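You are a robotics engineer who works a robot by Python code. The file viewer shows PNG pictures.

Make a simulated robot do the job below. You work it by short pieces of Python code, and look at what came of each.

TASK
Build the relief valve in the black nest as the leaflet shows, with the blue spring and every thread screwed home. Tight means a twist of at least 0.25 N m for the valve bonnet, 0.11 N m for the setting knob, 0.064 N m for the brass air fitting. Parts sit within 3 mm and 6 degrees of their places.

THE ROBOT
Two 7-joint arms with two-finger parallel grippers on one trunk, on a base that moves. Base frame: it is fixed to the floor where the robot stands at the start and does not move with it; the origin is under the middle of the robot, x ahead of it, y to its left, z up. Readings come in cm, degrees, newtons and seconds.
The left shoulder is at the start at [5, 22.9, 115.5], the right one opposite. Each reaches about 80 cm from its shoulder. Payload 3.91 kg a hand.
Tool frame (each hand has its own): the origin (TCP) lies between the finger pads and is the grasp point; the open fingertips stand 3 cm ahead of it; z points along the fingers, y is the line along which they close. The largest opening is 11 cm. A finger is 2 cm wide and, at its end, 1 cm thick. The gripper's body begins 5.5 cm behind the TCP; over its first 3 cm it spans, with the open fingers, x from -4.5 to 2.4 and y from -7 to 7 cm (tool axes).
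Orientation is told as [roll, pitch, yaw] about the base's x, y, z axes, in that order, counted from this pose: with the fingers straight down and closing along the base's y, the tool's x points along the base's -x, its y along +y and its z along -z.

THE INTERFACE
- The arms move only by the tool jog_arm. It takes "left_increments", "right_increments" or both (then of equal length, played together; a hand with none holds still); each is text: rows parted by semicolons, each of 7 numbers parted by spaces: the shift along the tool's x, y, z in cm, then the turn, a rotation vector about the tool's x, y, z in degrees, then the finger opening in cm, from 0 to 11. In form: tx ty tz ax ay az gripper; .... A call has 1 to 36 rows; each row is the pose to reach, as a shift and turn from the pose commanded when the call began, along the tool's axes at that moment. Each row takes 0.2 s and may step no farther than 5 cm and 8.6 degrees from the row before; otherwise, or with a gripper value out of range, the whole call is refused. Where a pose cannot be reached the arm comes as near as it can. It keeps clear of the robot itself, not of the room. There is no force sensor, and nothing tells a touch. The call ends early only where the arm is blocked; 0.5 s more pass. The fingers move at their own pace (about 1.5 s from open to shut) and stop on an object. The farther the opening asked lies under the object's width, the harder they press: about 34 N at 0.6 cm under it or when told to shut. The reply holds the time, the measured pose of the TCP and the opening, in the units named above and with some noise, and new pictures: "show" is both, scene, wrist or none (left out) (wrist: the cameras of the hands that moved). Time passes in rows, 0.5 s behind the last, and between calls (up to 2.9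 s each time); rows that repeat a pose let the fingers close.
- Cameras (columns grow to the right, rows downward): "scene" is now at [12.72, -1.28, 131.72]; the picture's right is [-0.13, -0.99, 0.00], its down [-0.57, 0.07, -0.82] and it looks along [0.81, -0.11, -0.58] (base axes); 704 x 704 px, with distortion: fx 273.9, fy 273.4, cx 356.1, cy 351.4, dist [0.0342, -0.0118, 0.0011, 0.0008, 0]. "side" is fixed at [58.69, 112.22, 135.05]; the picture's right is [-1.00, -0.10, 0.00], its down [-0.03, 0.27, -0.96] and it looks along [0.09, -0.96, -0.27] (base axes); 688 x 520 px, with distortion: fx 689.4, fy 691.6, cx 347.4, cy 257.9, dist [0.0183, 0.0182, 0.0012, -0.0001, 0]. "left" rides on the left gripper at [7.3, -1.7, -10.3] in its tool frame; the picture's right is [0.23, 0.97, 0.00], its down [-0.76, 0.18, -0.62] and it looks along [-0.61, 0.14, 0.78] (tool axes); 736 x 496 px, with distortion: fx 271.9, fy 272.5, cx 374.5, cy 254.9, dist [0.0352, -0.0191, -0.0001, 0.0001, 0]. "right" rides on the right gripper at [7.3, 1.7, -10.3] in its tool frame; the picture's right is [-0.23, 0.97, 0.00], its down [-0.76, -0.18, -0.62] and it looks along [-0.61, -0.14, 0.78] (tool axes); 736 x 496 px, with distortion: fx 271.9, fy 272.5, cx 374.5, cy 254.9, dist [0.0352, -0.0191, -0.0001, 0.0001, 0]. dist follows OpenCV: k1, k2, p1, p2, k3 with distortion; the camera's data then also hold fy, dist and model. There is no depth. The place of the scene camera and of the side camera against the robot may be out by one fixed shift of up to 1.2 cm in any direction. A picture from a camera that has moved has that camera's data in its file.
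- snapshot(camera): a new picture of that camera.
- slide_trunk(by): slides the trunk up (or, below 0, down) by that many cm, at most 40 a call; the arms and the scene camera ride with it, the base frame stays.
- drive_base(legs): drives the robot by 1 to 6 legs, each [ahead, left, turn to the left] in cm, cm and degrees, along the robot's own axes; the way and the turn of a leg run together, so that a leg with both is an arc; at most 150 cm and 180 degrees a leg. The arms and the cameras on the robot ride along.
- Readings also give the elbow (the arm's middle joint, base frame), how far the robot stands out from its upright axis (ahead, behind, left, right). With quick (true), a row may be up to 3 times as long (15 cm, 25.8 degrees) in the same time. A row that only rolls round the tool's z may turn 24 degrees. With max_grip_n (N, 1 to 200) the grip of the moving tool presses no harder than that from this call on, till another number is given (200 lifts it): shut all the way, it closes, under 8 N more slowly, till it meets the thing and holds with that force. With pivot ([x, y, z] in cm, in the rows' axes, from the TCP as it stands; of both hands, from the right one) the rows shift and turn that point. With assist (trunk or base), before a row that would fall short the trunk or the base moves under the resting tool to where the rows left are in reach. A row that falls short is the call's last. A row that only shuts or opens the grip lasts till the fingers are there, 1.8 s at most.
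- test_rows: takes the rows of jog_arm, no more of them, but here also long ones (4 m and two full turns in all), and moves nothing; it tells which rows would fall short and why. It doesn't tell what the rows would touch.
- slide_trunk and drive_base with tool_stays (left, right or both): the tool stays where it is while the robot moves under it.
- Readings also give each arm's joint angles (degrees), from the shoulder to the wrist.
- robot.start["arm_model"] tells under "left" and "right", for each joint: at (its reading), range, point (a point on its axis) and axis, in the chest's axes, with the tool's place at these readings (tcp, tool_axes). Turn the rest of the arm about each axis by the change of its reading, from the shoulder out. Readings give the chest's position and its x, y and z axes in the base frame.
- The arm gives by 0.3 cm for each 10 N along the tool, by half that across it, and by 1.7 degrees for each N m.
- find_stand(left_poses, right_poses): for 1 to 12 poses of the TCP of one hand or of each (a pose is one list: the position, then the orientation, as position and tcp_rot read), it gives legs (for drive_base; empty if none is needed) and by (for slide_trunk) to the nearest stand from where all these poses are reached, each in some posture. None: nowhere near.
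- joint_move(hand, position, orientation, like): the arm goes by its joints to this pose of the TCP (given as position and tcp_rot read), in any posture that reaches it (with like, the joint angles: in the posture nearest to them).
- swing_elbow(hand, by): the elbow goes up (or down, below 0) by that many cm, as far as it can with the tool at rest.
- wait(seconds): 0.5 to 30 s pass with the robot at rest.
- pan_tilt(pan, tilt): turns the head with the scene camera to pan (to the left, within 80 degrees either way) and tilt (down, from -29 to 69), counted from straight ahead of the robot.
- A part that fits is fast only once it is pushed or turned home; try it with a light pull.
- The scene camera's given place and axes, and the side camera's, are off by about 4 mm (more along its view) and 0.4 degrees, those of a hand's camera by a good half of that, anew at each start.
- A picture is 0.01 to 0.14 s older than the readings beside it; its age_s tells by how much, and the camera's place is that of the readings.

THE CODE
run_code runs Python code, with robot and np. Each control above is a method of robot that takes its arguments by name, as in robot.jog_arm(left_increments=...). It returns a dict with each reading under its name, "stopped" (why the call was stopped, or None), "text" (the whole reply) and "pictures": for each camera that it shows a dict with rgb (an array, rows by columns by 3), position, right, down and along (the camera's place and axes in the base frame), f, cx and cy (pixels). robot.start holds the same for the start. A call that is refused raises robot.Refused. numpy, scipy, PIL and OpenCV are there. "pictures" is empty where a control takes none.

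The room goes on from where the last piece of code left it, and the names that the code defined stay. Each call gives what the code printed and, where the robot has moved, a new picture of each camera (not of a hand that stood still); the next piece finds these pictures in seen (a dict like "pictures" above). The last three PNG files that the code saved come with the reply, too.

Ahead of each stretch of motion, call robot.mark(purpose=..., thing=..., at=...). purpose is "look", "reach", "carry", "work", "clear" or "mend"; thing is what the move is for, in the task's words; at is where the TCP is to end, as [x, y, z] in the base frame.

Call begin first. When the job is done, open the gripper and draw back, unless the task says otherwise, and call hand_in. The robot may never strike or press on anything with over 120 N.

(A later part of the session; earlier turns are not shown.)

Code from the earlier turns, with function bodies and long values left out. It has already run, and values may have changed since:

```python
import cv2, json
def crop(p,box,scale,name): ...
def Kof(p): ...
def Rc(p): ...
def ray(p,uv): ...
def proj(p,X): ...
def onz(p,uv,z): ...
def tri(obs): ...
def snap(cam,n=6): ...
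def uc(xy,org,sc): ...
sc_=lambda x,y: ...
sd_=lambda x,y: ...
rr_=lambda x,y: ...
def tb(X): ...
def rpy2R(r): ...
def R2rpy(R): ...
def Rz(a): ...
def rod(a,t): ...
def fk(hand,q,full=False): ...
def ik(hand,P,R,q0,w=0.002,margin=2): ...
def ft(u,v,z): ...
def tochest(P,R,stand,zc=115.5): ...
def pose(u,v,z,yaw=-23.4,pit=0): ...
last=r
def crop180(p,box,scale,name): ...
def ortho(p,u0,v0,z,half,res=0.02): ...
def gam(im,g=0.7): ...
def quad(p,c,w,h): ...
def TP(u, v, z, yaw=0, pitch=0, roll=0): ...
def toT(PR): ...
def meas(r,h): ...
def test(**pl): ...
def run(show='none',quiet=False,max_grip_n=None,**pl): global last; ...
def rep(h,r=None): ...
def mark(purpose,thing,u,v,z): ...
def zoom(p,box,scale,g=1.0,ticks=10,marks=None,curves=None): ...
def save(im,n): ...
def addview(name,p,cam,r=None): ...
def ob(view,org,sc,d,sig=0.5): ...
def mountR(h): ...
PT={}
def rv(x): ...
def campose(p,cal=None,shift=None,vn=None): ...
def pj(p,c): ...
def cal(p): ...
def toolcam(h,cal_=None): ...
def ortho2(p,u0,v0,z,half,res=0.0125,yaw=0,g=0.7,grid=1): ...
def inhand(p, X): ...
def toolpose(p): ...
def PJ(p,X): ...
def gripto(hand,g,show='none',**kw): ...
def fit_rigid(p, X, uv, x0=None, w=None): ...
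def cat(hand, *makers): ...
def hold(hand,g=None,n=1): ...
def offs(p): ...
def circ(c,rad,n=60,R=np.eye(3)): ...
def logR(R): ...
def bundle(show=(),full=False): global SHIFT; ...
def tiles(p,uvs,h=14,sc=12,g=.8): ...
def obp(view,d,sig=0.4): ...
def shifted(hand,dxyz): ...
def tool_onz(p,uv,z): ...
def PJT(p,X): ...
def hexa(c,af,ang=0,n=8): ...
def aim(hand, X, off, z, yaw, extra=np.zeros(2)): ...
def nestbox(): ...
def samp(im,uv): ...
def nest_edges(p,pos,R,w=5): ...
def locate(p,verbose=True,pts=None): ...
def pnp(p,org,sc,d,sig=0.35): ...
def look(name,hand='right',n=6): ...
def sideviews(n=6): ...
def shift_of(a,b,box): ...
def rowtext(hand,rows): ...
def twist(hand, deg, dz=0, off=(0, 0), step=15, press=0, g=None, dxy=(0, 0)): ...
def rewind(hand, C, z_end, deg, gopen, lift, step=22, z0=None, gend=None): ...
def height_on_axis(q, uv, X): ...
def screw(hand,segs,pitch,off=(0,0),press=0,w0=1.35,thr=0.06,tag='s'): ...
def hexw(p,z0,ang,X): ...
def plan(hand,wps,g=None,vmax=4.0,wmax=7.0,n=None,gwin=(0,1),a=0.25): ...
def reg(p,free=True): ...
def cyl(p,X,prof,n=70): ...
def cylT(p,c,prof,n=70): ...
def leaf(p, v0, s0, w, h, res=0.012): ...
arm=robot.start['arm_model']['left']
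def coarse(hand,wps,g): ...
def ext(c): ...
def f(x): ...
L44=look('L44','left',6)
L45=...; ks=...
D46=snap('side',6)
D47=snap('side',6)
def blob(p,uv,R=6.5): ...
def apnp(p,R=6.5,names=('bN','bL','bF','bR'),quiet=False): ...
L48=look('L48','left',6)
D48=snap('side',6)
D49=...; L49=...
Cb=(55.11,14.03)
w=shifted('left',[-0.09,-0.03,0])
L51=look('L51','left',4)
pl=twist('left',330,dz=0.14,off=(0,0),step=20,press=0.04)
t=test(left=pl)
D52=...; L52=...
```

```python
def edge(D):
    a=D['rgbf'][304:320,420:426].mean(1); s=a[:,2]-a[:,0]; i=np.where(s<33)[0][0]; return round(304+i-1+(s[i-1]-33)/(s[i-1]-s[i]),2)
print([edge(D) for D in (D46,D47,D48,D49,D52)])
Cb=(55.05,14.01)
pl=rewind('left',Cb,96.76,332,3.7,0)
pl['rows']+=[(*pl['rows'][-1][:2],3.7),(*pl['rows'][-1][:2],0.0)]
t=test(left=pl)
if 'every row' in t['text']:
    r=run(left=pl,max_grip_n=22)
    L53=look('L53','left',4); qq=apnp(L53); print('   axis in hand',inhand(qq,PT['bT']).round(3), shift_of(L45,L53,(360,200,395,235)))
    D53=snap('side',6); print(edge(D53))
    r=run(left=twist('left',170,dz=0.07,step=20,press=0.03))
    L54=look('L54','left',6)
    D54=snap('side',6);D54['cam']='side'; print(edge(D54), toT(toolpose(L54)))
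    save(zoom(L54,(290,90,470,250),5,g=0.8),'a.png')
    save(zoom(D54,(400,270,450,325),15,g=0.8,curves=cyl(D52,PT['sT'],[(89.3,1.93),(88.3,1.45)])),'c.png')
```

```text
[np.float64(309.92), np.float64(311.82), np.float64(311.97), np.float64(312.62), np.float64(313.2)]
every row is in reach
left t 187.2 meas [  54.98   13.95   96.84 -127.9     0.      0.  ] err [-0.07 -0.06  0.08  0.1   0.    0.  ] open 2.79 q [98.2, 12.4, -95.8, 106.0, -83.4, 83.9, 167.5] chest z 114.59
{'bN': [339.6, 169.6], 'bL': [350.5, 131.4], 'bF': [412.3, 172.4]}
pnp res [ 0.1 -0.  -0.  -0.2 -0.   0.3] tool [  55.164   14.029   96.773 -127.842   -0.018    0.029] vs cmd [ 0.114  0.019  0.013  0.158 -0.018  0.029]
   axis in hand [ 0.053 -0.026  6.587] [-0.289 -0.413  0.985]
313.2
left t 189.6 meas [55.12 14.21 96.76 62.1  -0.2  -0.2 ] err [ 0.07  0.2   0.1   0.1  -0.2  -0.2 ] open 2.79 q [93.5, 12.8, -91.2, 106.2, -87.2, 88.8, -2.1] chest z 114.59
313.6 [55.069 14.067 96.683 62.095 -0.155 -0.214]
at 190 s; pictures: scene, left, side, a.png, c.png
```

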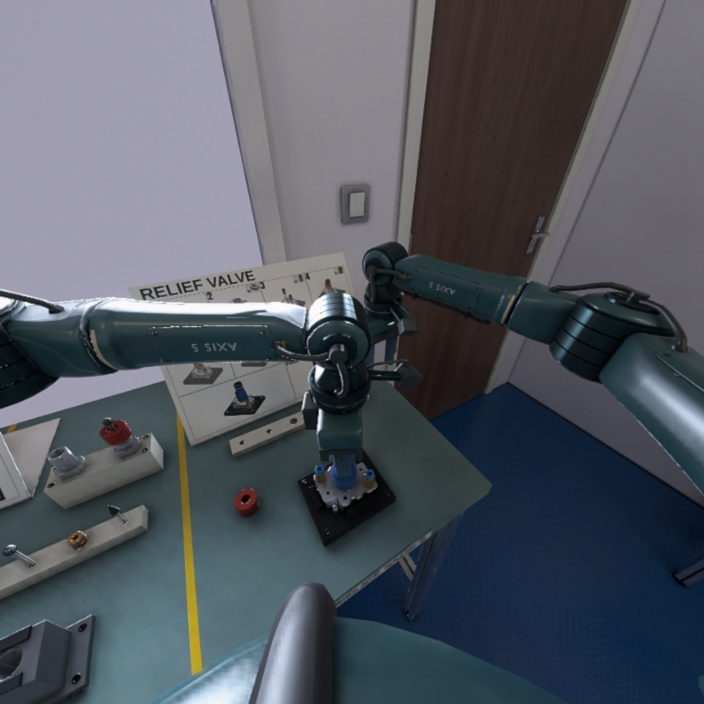

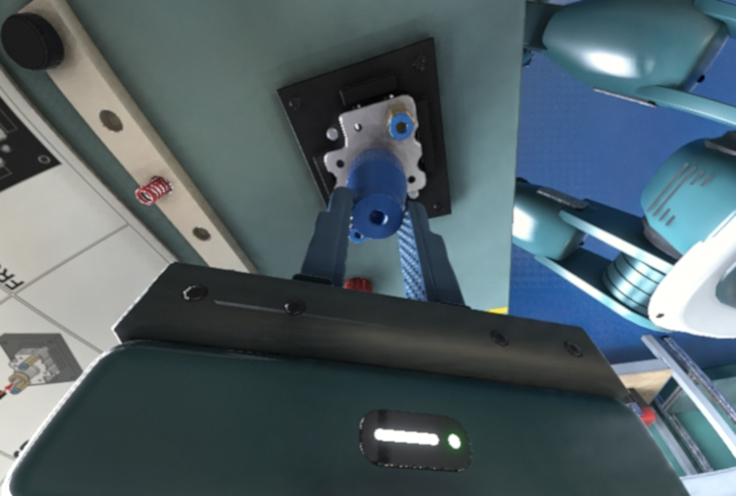

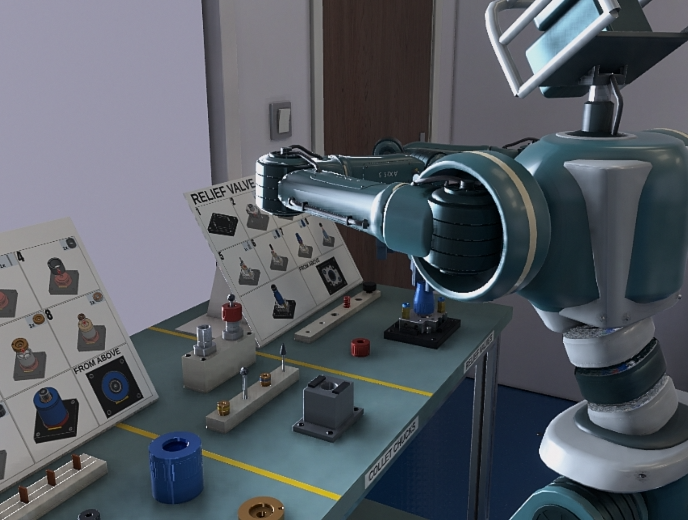

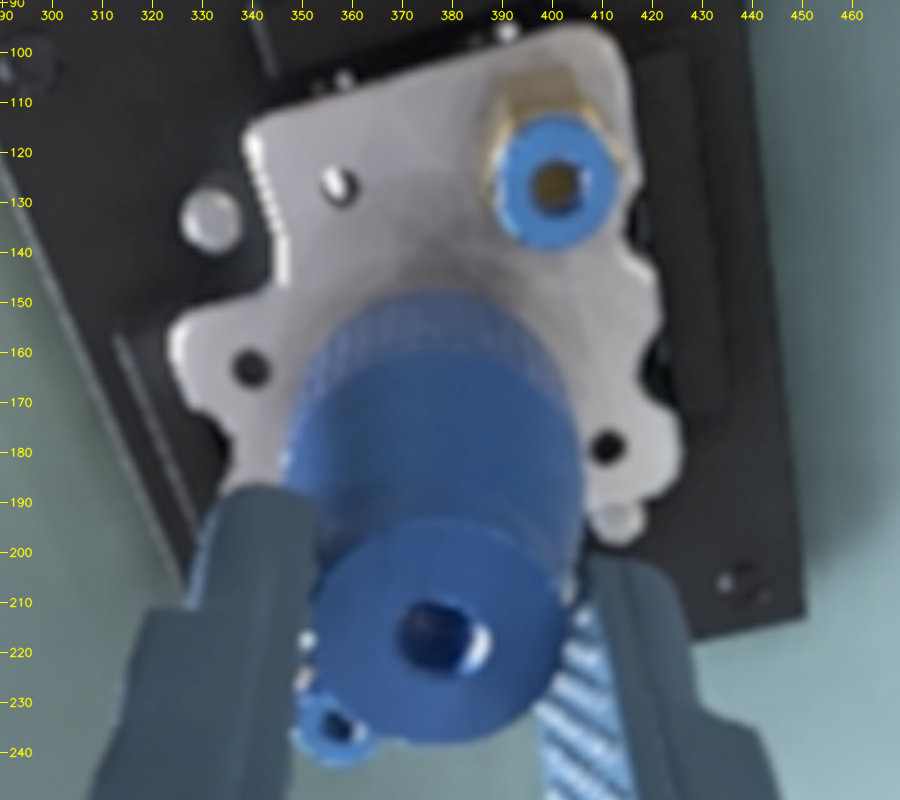

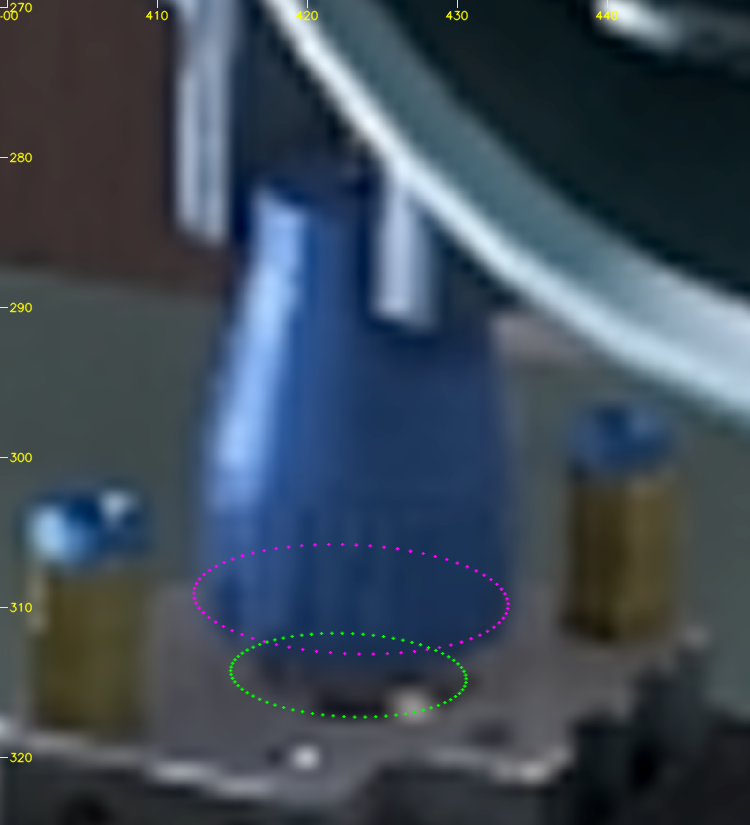

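```python
r=run(left=twist('left',164,dz=0.065,step=20))
L55=look('L55','left',6)
D55=snap('side',6);D55['cam']='side'; print(edge(D55), toT(toolpose(L55)))
qq=apnp(L55,names=('bN','bL')); print('   axis in hand',inhand(qq,PT['bT']).round(3), shift_of(L45,L55,(360,200,395,235)))
save(zoom(L55,(290,90,470,250),5,g=0.8),'a.png')
save(zoom(D55,(400,270,450,325),15,g=0.8,curves=cyl(D52,PT['sT'],[(89.3,1.93),(88.3,1.45)])),'c.png')
```

```text
left t 191.9 meas [  54.98   13.93   96.64 -102.1     0.      0.1 ] err [-0.07 -0.08  0.04 -0.1   0.    0.1 ] open 2.79 q [91.0, 12.6, -89.9, 105.9, -89.1, 90.0, -166.3] chest z 115.17
313.77 [  55.079   13.881   96.671 -102.097    0.023    0.118]
{'bN': [342.5, 154.2], 'bL': [370.8, 124.0]}
pnp res [ 0.1  0.1 -0.1 -0.1] tool [  55.17    14.021   96.631 -102.087    0.029    0.113] vs cmd [ 0.12   0.011  0.036 -0.087  0.029  0.113]
   axis in hand [ 0.058 -0.018  6.445] [-0.838 -0.896  0.892]
at 192 s; pictures: scene, left, side, a.png, c.png
```

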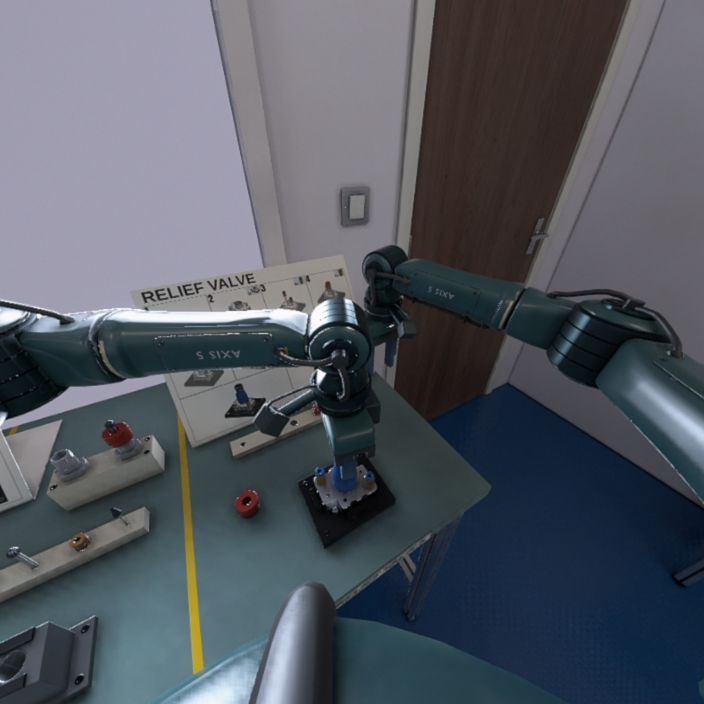

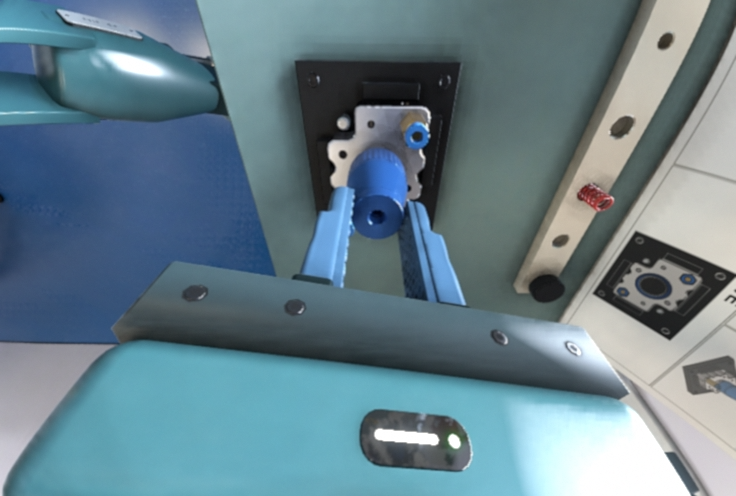

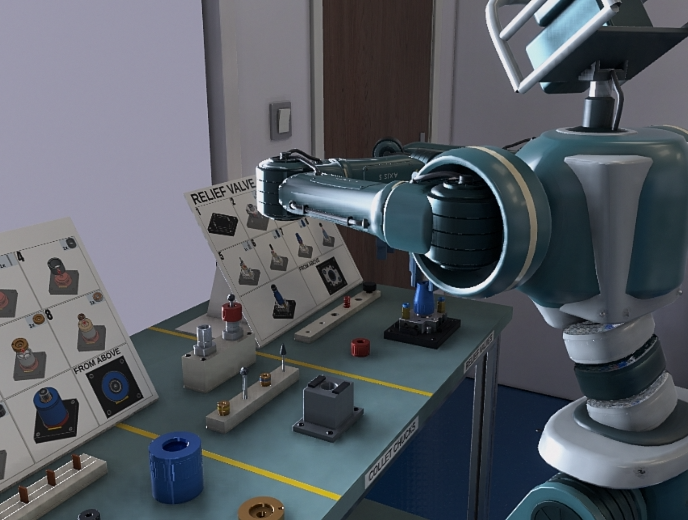

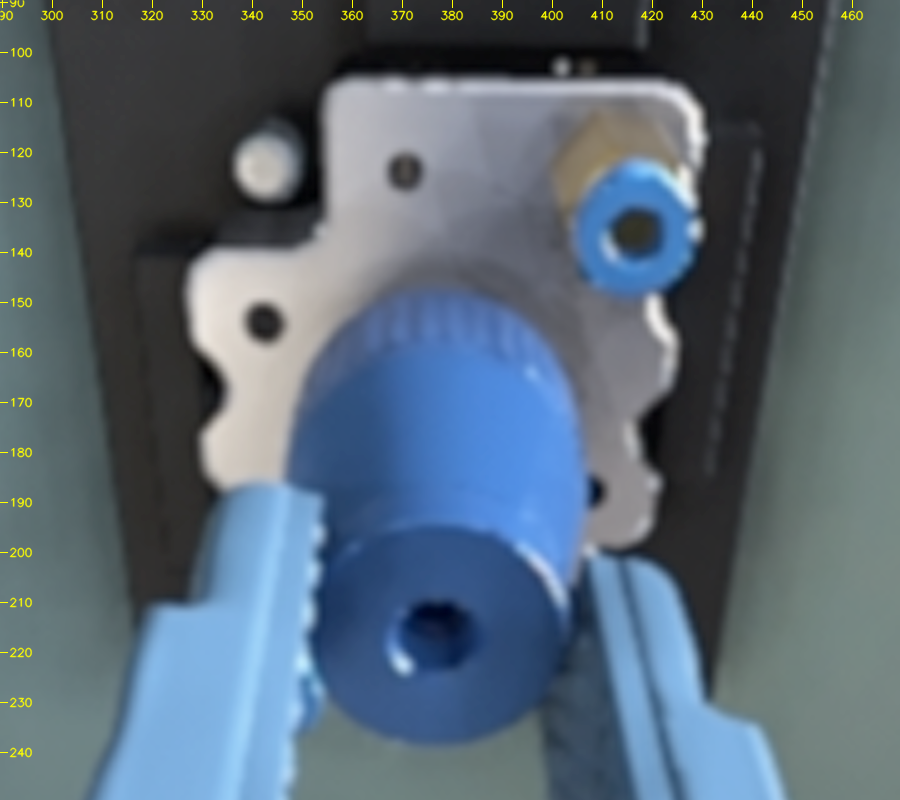

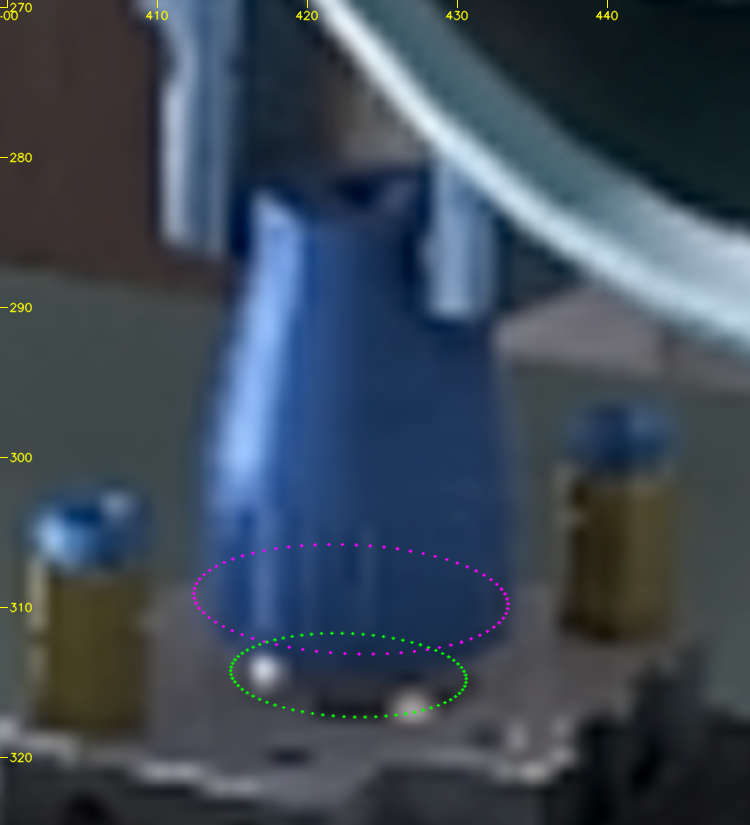

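```python
Cb=(55.06,14.02)
pl=rewind('left',Cb,96.60,260,3.7,0)
pl['rows']+=[(*pl['rows'][-1][:2],3.7),(*pl['rows'][-1][:2],0.0)]
t=test(left=pl)
if 'every row' in t['text']:
    r=run(left=pl,max_grip_n=22)
    L56=look('L56','left',6); qq=apnp(L56); print('   axis in hand',inhand(qq,PT['bT']).round(3))
    D56=snap('side',8); print(edge(D56))
    r=run(left=twist('left',110,dz=0.04,step=20,press=0.02))
    L57=look('L57','left',6)
    D57=snap('side',8);D57['cam']='side'; print(edge(D57), toT(toolpose(L57)))
    save(np.hstack([zoom(L56,(335,135,420,245),7,g=0.8),zoom(L57,(335,135,420,245),7,g=0.8)]),'a.png')
    save(np.hstack([zoom(D,(400,270,450,325),12,g=0.8,curves=cyl(D52,PT['sT'],[(89.3,1.93),(88.3,1.45)])) for D in (D56,D57)]),'c.png')
```

```text
every row is in reach
left t 196.3 meas [ 54.99  14.12  96.55 158.    -0.1    0.1 ] err [-0.07  0.1  -0.05  0.   -0.1   0.1 ] open 2.8 q [91.4, 12.9, -91.5, 106.1, -89.0, 88.4, 93.7] chest z 115.66
{'bL': [334.2, 184.7], 'bF': [388.4, 135.8], 'bR': [419.6, 160.0]}
pnp res [ 0.   0.2 -0.1 -0.1  0.  -0.1] tool [ 55.145  14.044  96.476 158.01   -0.069   0.116] vs cmd [ 0.085  0.024 -0.124  0.01  -0.069  0.116]
   axis in hand [ 0.022 -0.06   6.289]
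313.95
left t 198.3 meas [55.06 13.99 96.6  48.    0.1  -0.1 ] err [ 0.   -0.03  0.06  0.    0.1  -0.1 ] open 2.7 q [90.6, 12.8, -90.5, 106.0, -89.7, 89.3, -16.3] chest z 115.66
313.87 [55.005 13.828 96.589 47.944  0.192 -0.224]
at 198 s; pictures: scene, left, side, a.png, c.png
```

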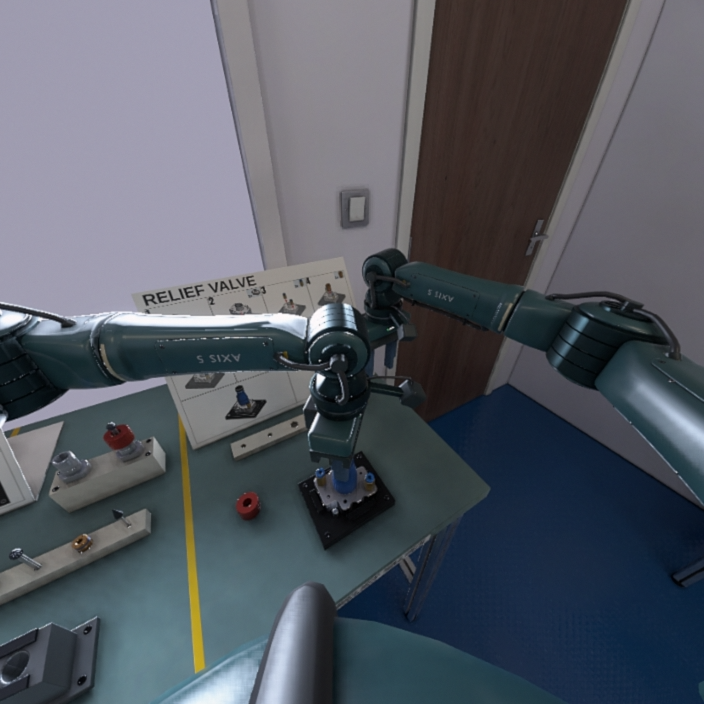

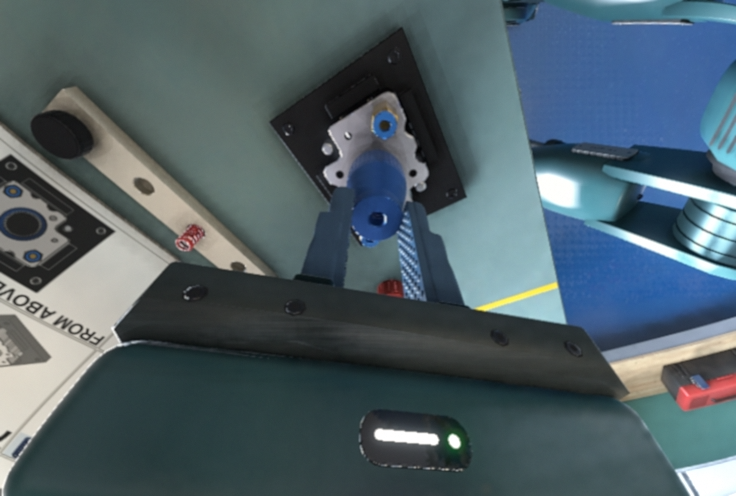

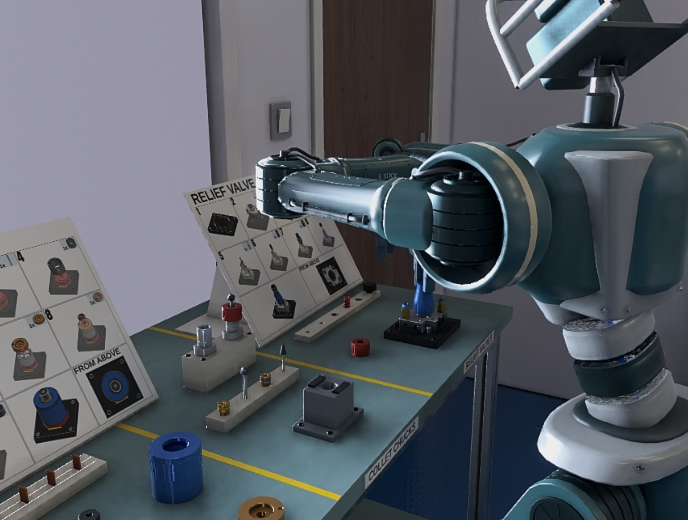

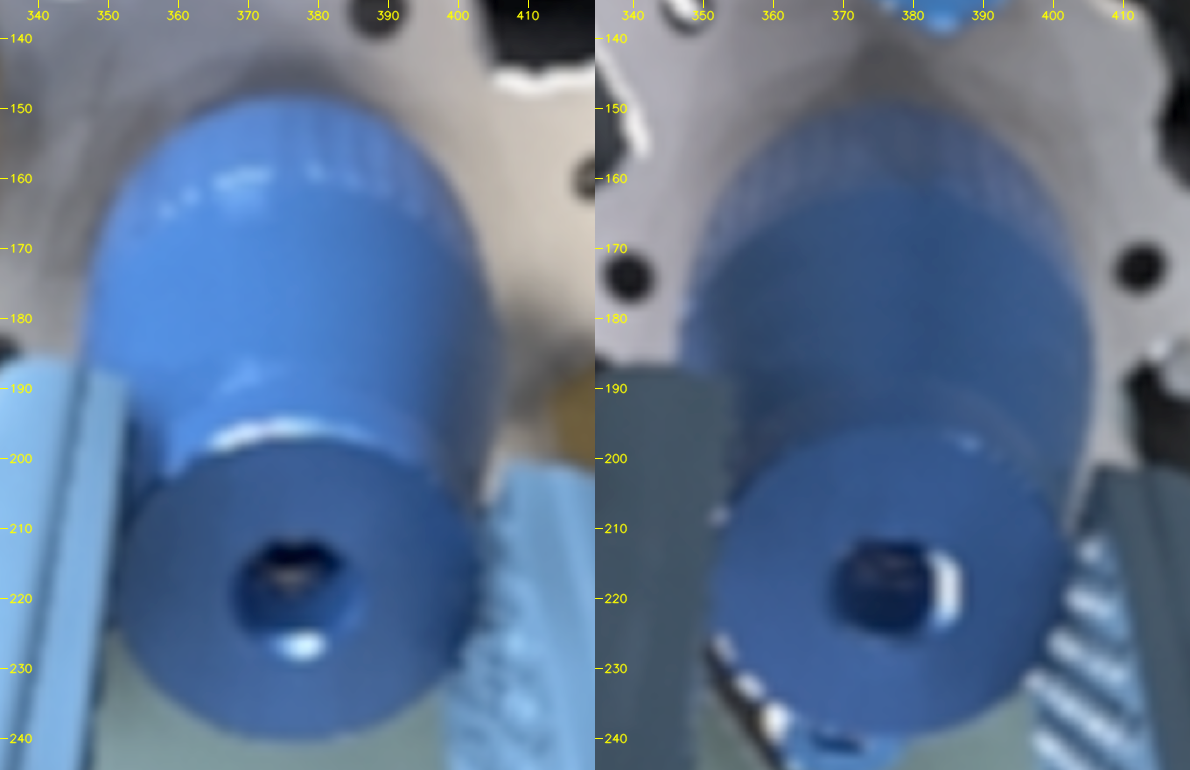

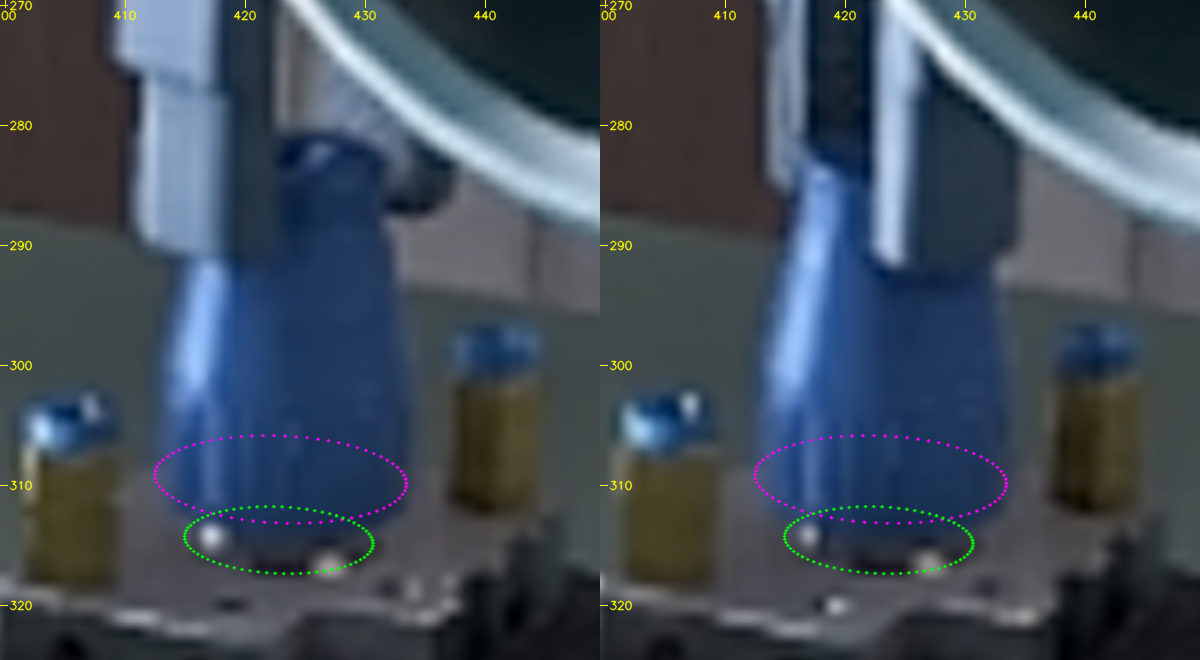

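```python
from scipy.ndimage import map_coordinates, gaussian_filter1d, gaussian_filter
def unroll(p,c=(0,-0.02),zs=np.linspace(5.9,7.3,12),r=1.92,A=np.arange(-75,75,0.5)):
    g=p['rgbf'].mean(2); out=[]
    a0=np.degrees(np.arctan2(-1.7,7.3))
    for z in zs:
        X=np.c_[c[0]+r*np.cos(np.radians(A+a0)),c[1]+r*np.sin(np.radians(A+a0)),np.full(len(A),z)]
        U=PJT(p,X); out.append(map_coordinates(g,[U[:,1],U[:,0]],order=3))
    out=np.array(out); s=out.mean(0); return A,s/gaussian_filter1d(s,10)-1,out
L57b=look('L57b','left',24)
import matplotlib; matplotlib.use('Agg'); import matplotlib.pyplot as plt
fig,ax=plt.subplots(6,1,figsize=(12,10))
for a_,p in zip(ax,(L44,L49,L54,L55,L56,L57b)):
    A,s,o=unroll(p); a_.plot(A,s); a_.set_title(p['name']); a_.grid()
    m=abs(A)<45; Ns=np.arange(16,80); F=[np.sum(s[m]*np.exp(-1j*np.radians(A[m])*n)) for n in Ns]; k=np.argmax(np.abs(F)); print(p['name'],Ns[k],np.abs(F[k]).round(2),np.degrees(np.angle(F[k])).round())
plt.tight_layout(); plt.savefig('a.png')
```

```text
Traceback (most recent call last):
  File "code98", line 10, in <module>
    import matplotlib; matplotlib.use('Agg'); import matplotlib.pyplot as plt
    ^^^^^^^^^^^^^^^^^
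ModuleNotFoundError: No module named 'matplotlib'
at 198 s; pictures: none, as the robot has not moved
```

```python
def strips(ps,name='a.png'):
    ims=[]
    for p in ps:
        A,s,o=unroll(p)
        m=abs(A)<45; Ns=np.arange(16,80); F=[np.sum(s[m]*np.hanning(m.sum())*np.exp(-1j*np.radians(A[m])*n)) for n in Ns]; k=np.argmax(np.abs(F)); print(p['name'],Ns[k],np.abs(F[k]).round(2),np.degrees(np.angle(F[k])).round())
        h=o/gaussian_filter(o,(0,10))-1; h=np.clip(128+h/np.std(h[:,m])*45,0,255).astype(np.uint8)
        im=cv2.resize(h,(1200,90),interpolation=cv2.INTER_CUBIC); im=np.dstack([im]*3).copy(); cv2.putText(im,p['name'],(5,20),0,.6,(255,255,0),2)
        for a in range(-70,71,10): cv2.line(im,(int((a+75)*8),80),(int((a+75)*8),90),(255,0,0),1)
        ims.append(im)
    save(np.vstack(ims),name)
strips((L44,L45,L48,L49,L51,L52,L53,L54,L55,L56,L57b))
```

```text
L44 32 3.61 -108.0
L45 36 1.2 142.0
L48 36 1.51 139.0
L49 35 2.28 145.0
L51 36 1.28 117.0
L52 35 1.98 139.0
L53 36 1.21 61.0
L54 40 0.49 -37.0
L55 35 2.04 69.0
L56 35 0.8 -114.0
L57b 32 0.69 -152.0
at 198 s; pictures: a.png
```

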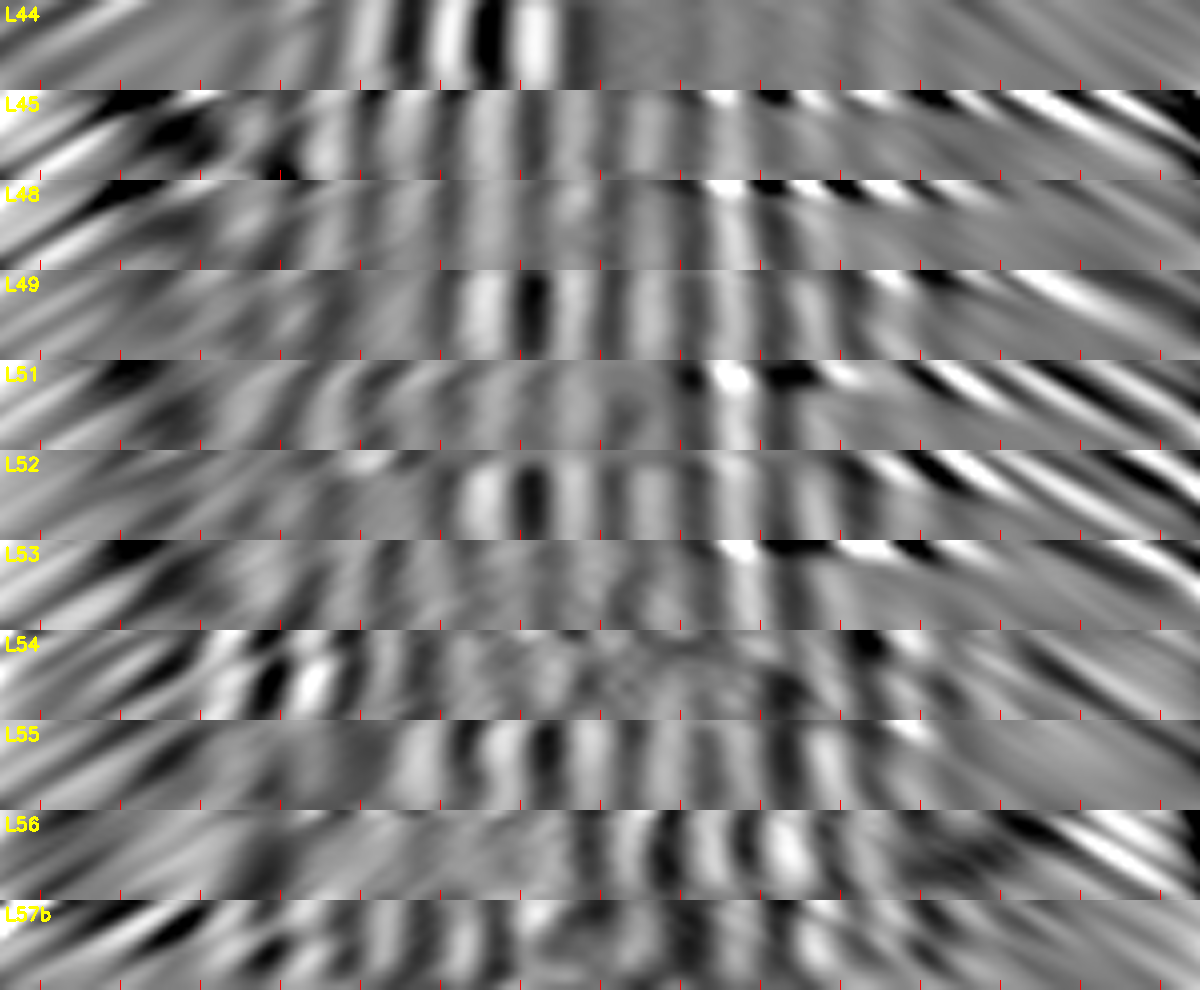

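```python
D57b=snap('side',24); D57b['cam']='side'
r=run(left=cat('left',lambda:hold('left'),lambda:twist('left',25,dz=0.0,step=8)),max_grip_n=34)
L58=look('L58','left',24); D58=snap('side',24); D58['cam']='side'
print(edge(D58), toT(toolpose(L58)))
strips((L54,L57b,L58))
def hp(D,box=(408,296,438,318),sc=18):
    x0,y0,x1,y1=box; g=D['rgbf'][y0:y1,x0:x1].mean(2); h=g-gaussian_filter(g,(0,1.5)); return cv2.resize(np.clip(128+h*25,0,255).astype(np.uint8),None,fx=sc,fy=sc,interpolation=cv2.INTER_NEAREST)
save(np.vstack([np.hstack([hp(D55),hp(D56)]),np.hstack([hp(D57b),hp(D58)])]),'b.png')
save(np.hstack([zoom(L57b,(335,135,420,245),7,g=0.7),zoom(L58,(335,135,420,245),7,g=0.7)]),'c.png')
```

```text
left t 199.8 meas [55.05 13.99 96.61 23.9   0.   -0.3 ] err [-0.01 -0.03  0.07  0.9   0.   -0.3 ] open 2.72 q [90.5, 12.9, -90.4, 106.2, -89.9, 89.3, -40.3] chest z 115.66
313.79 [55.046 13.972 96.598 23.987  0.026 -0.295]
L54 40 0.49 -37.0
L57b 32 0.69 -152.0
L58 33 0.71 144.0
at 200 s; pictures: scene, left, side, a.png, b.png, c.png
```

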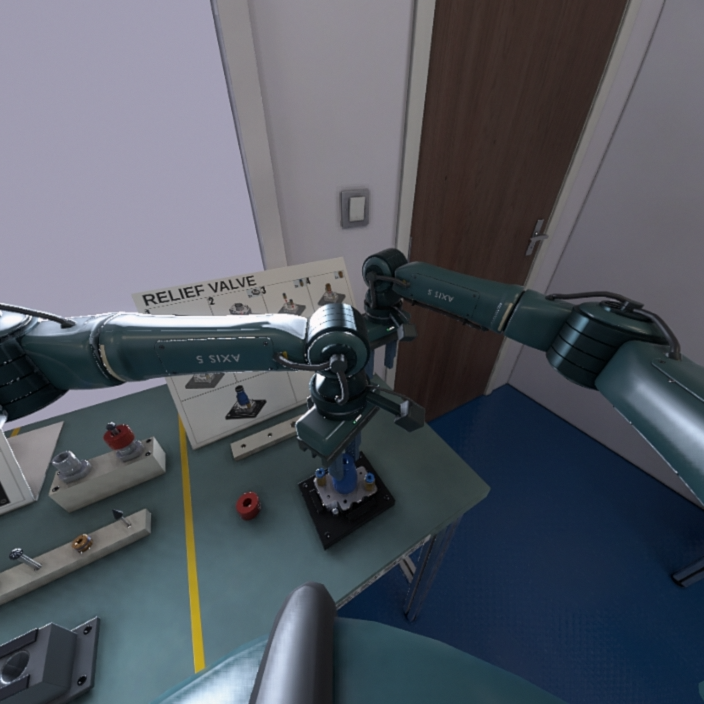

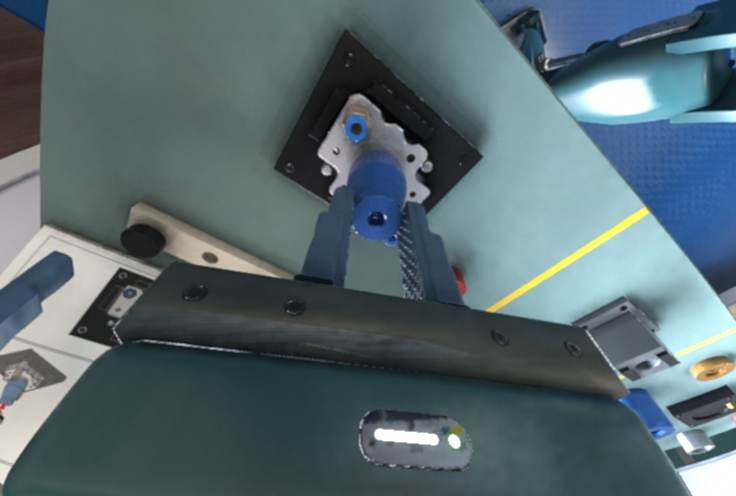

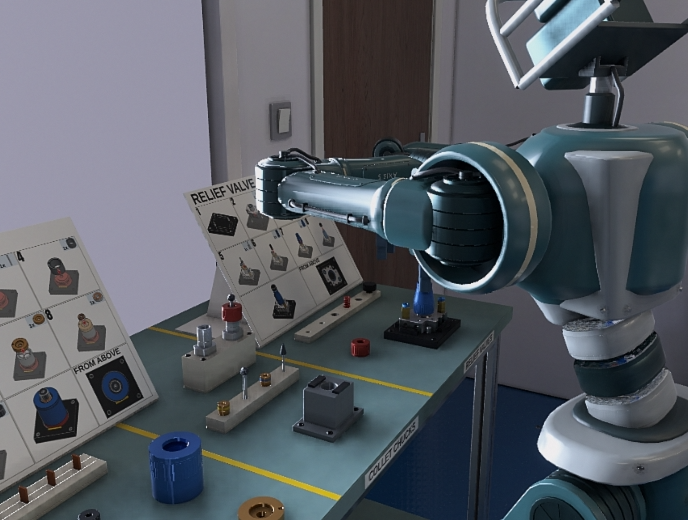

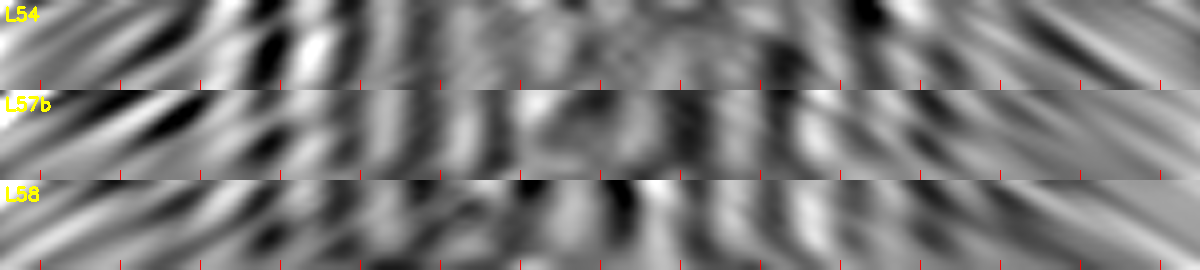

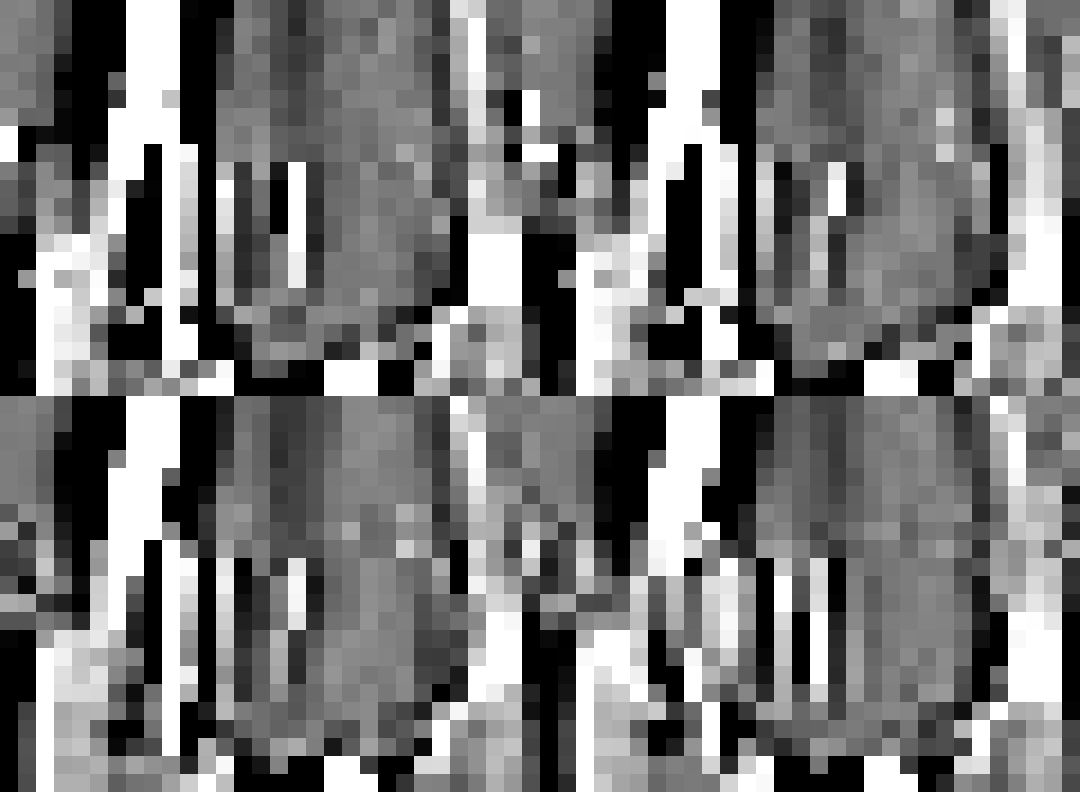

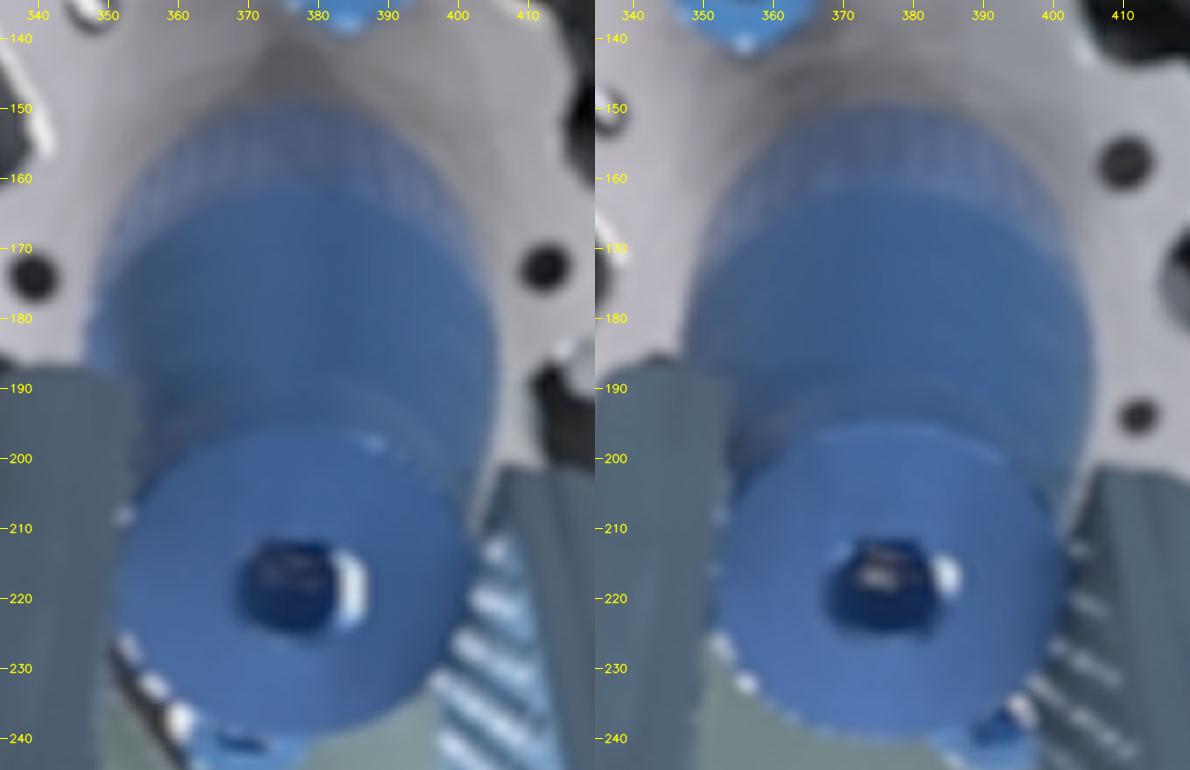

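```python
for p in (L57b,L58):
    U=np.array([PJ(p,PT[k])[0] for k in ks])
    save(zoom(p,(262,20,492,240),4.5,g=0.65,marks=U),'a.png' if p is L57b else 'b.png')
print(last['text'])
```

```text
clock: 199.8
left_position: [56.08, -9.02, 96.61]
left_tcp_rot: [-0.3, 0.0, 0.5]
left_opening: 2.72
left_joint angles: [90.5, 12.9, -90.4, 106.2, -89.9, 89.3, -40.3]
left_elbow: [77.64, 12.56, 115.97]
right_position: [64.07, -30.63, 96.47]
right_tcp_rot: [0.1, -0.2, -15.6]
right_opening: 4.58
right_joint angles: [85.1, 20.0, -81.4, 66.4, -96.9, 94.2, -164.5]
right_elbow: [33.93, -28.69, 113.36]
left joints allow a turn about the tool's z of: [130.0, -210.0]
trunk travel left (down, up): [-37.6, 12.7]
robot x, y, heading: [32.84, 18.44, -45.8]
stands out: [62.0, 29.5, 32.6, 38.4]
chest position: [32.7, 18.38, 115.66]
chest axes: [[0.6962, -0.7178, -0.0002], [0.7178, 0.6962, 0.0], [0.0001, -0.0001, 1.0]]
head pan, tilt: [-7.4, 35.2]
at 200 s; pictures: a.png, b.png
```

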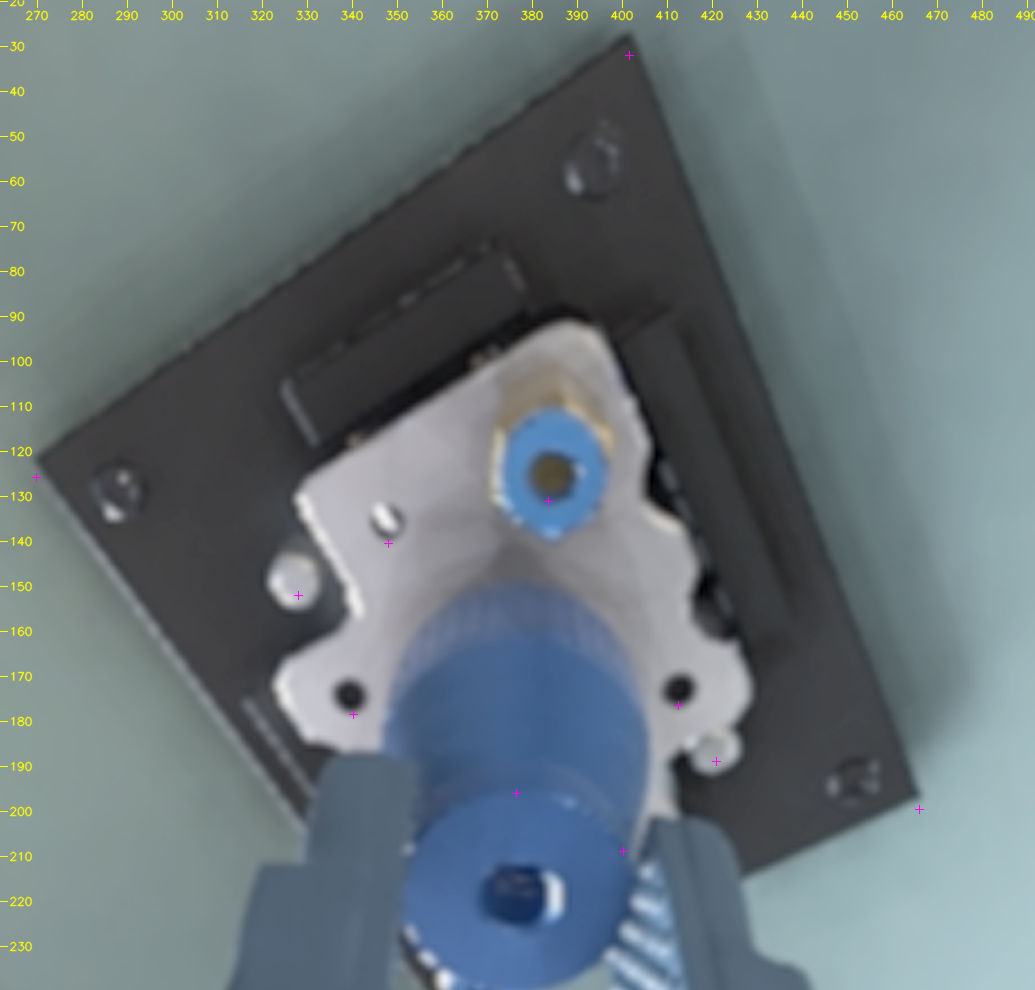

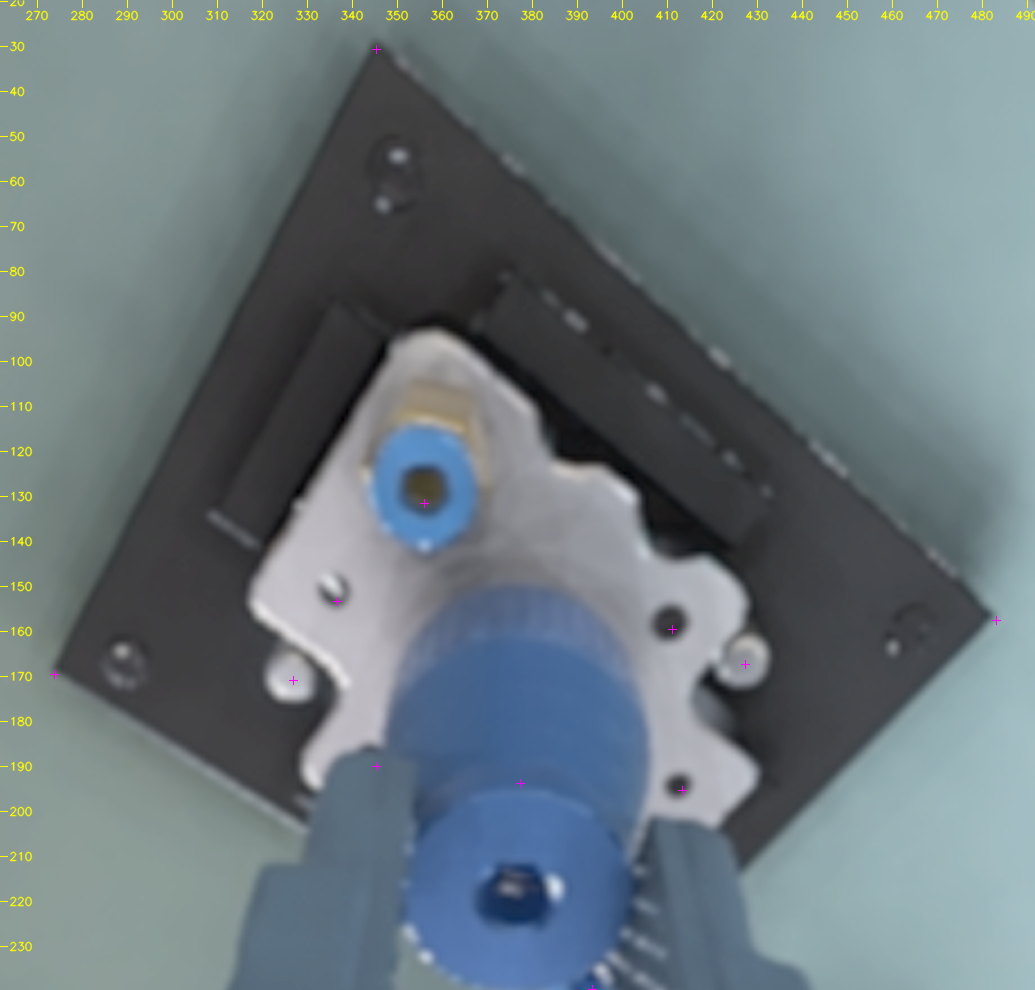

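```python
r=run(left=twist('left',16,dz=0.0,step=8))
L59=look('L59','left',24); D59=snap('side',24); D59['cam']='side'
print(edge(D59), toT(toolpose(L59)))
strips((L57b,L58,L59))
save(np.vstack([np.hstack([hp(D56),hp(D57b)]),np.hstack([hp(D58),hp(D59)])]),'b.png')
```

```text
left t 200.7 meas [54.99 14.03 96.73  7.8   0.1   0.1 ] err [-0.07  0.01  0.19  0.8   0.1   0.1 ] open 2.71 q [90.4, 12.8, -90.3, 105.9, -89.7, 89.6, -56.6] chest z 115.66
313.81 [55.072 13.911 96.674  7.817  0.12  -0.032]
L57b 32 0.69 -152.0
L58 33 0.71 144.0
L59 34 0.42 -10.0
at 201 s; pictures: scene, left, side, a.png, b.png
```

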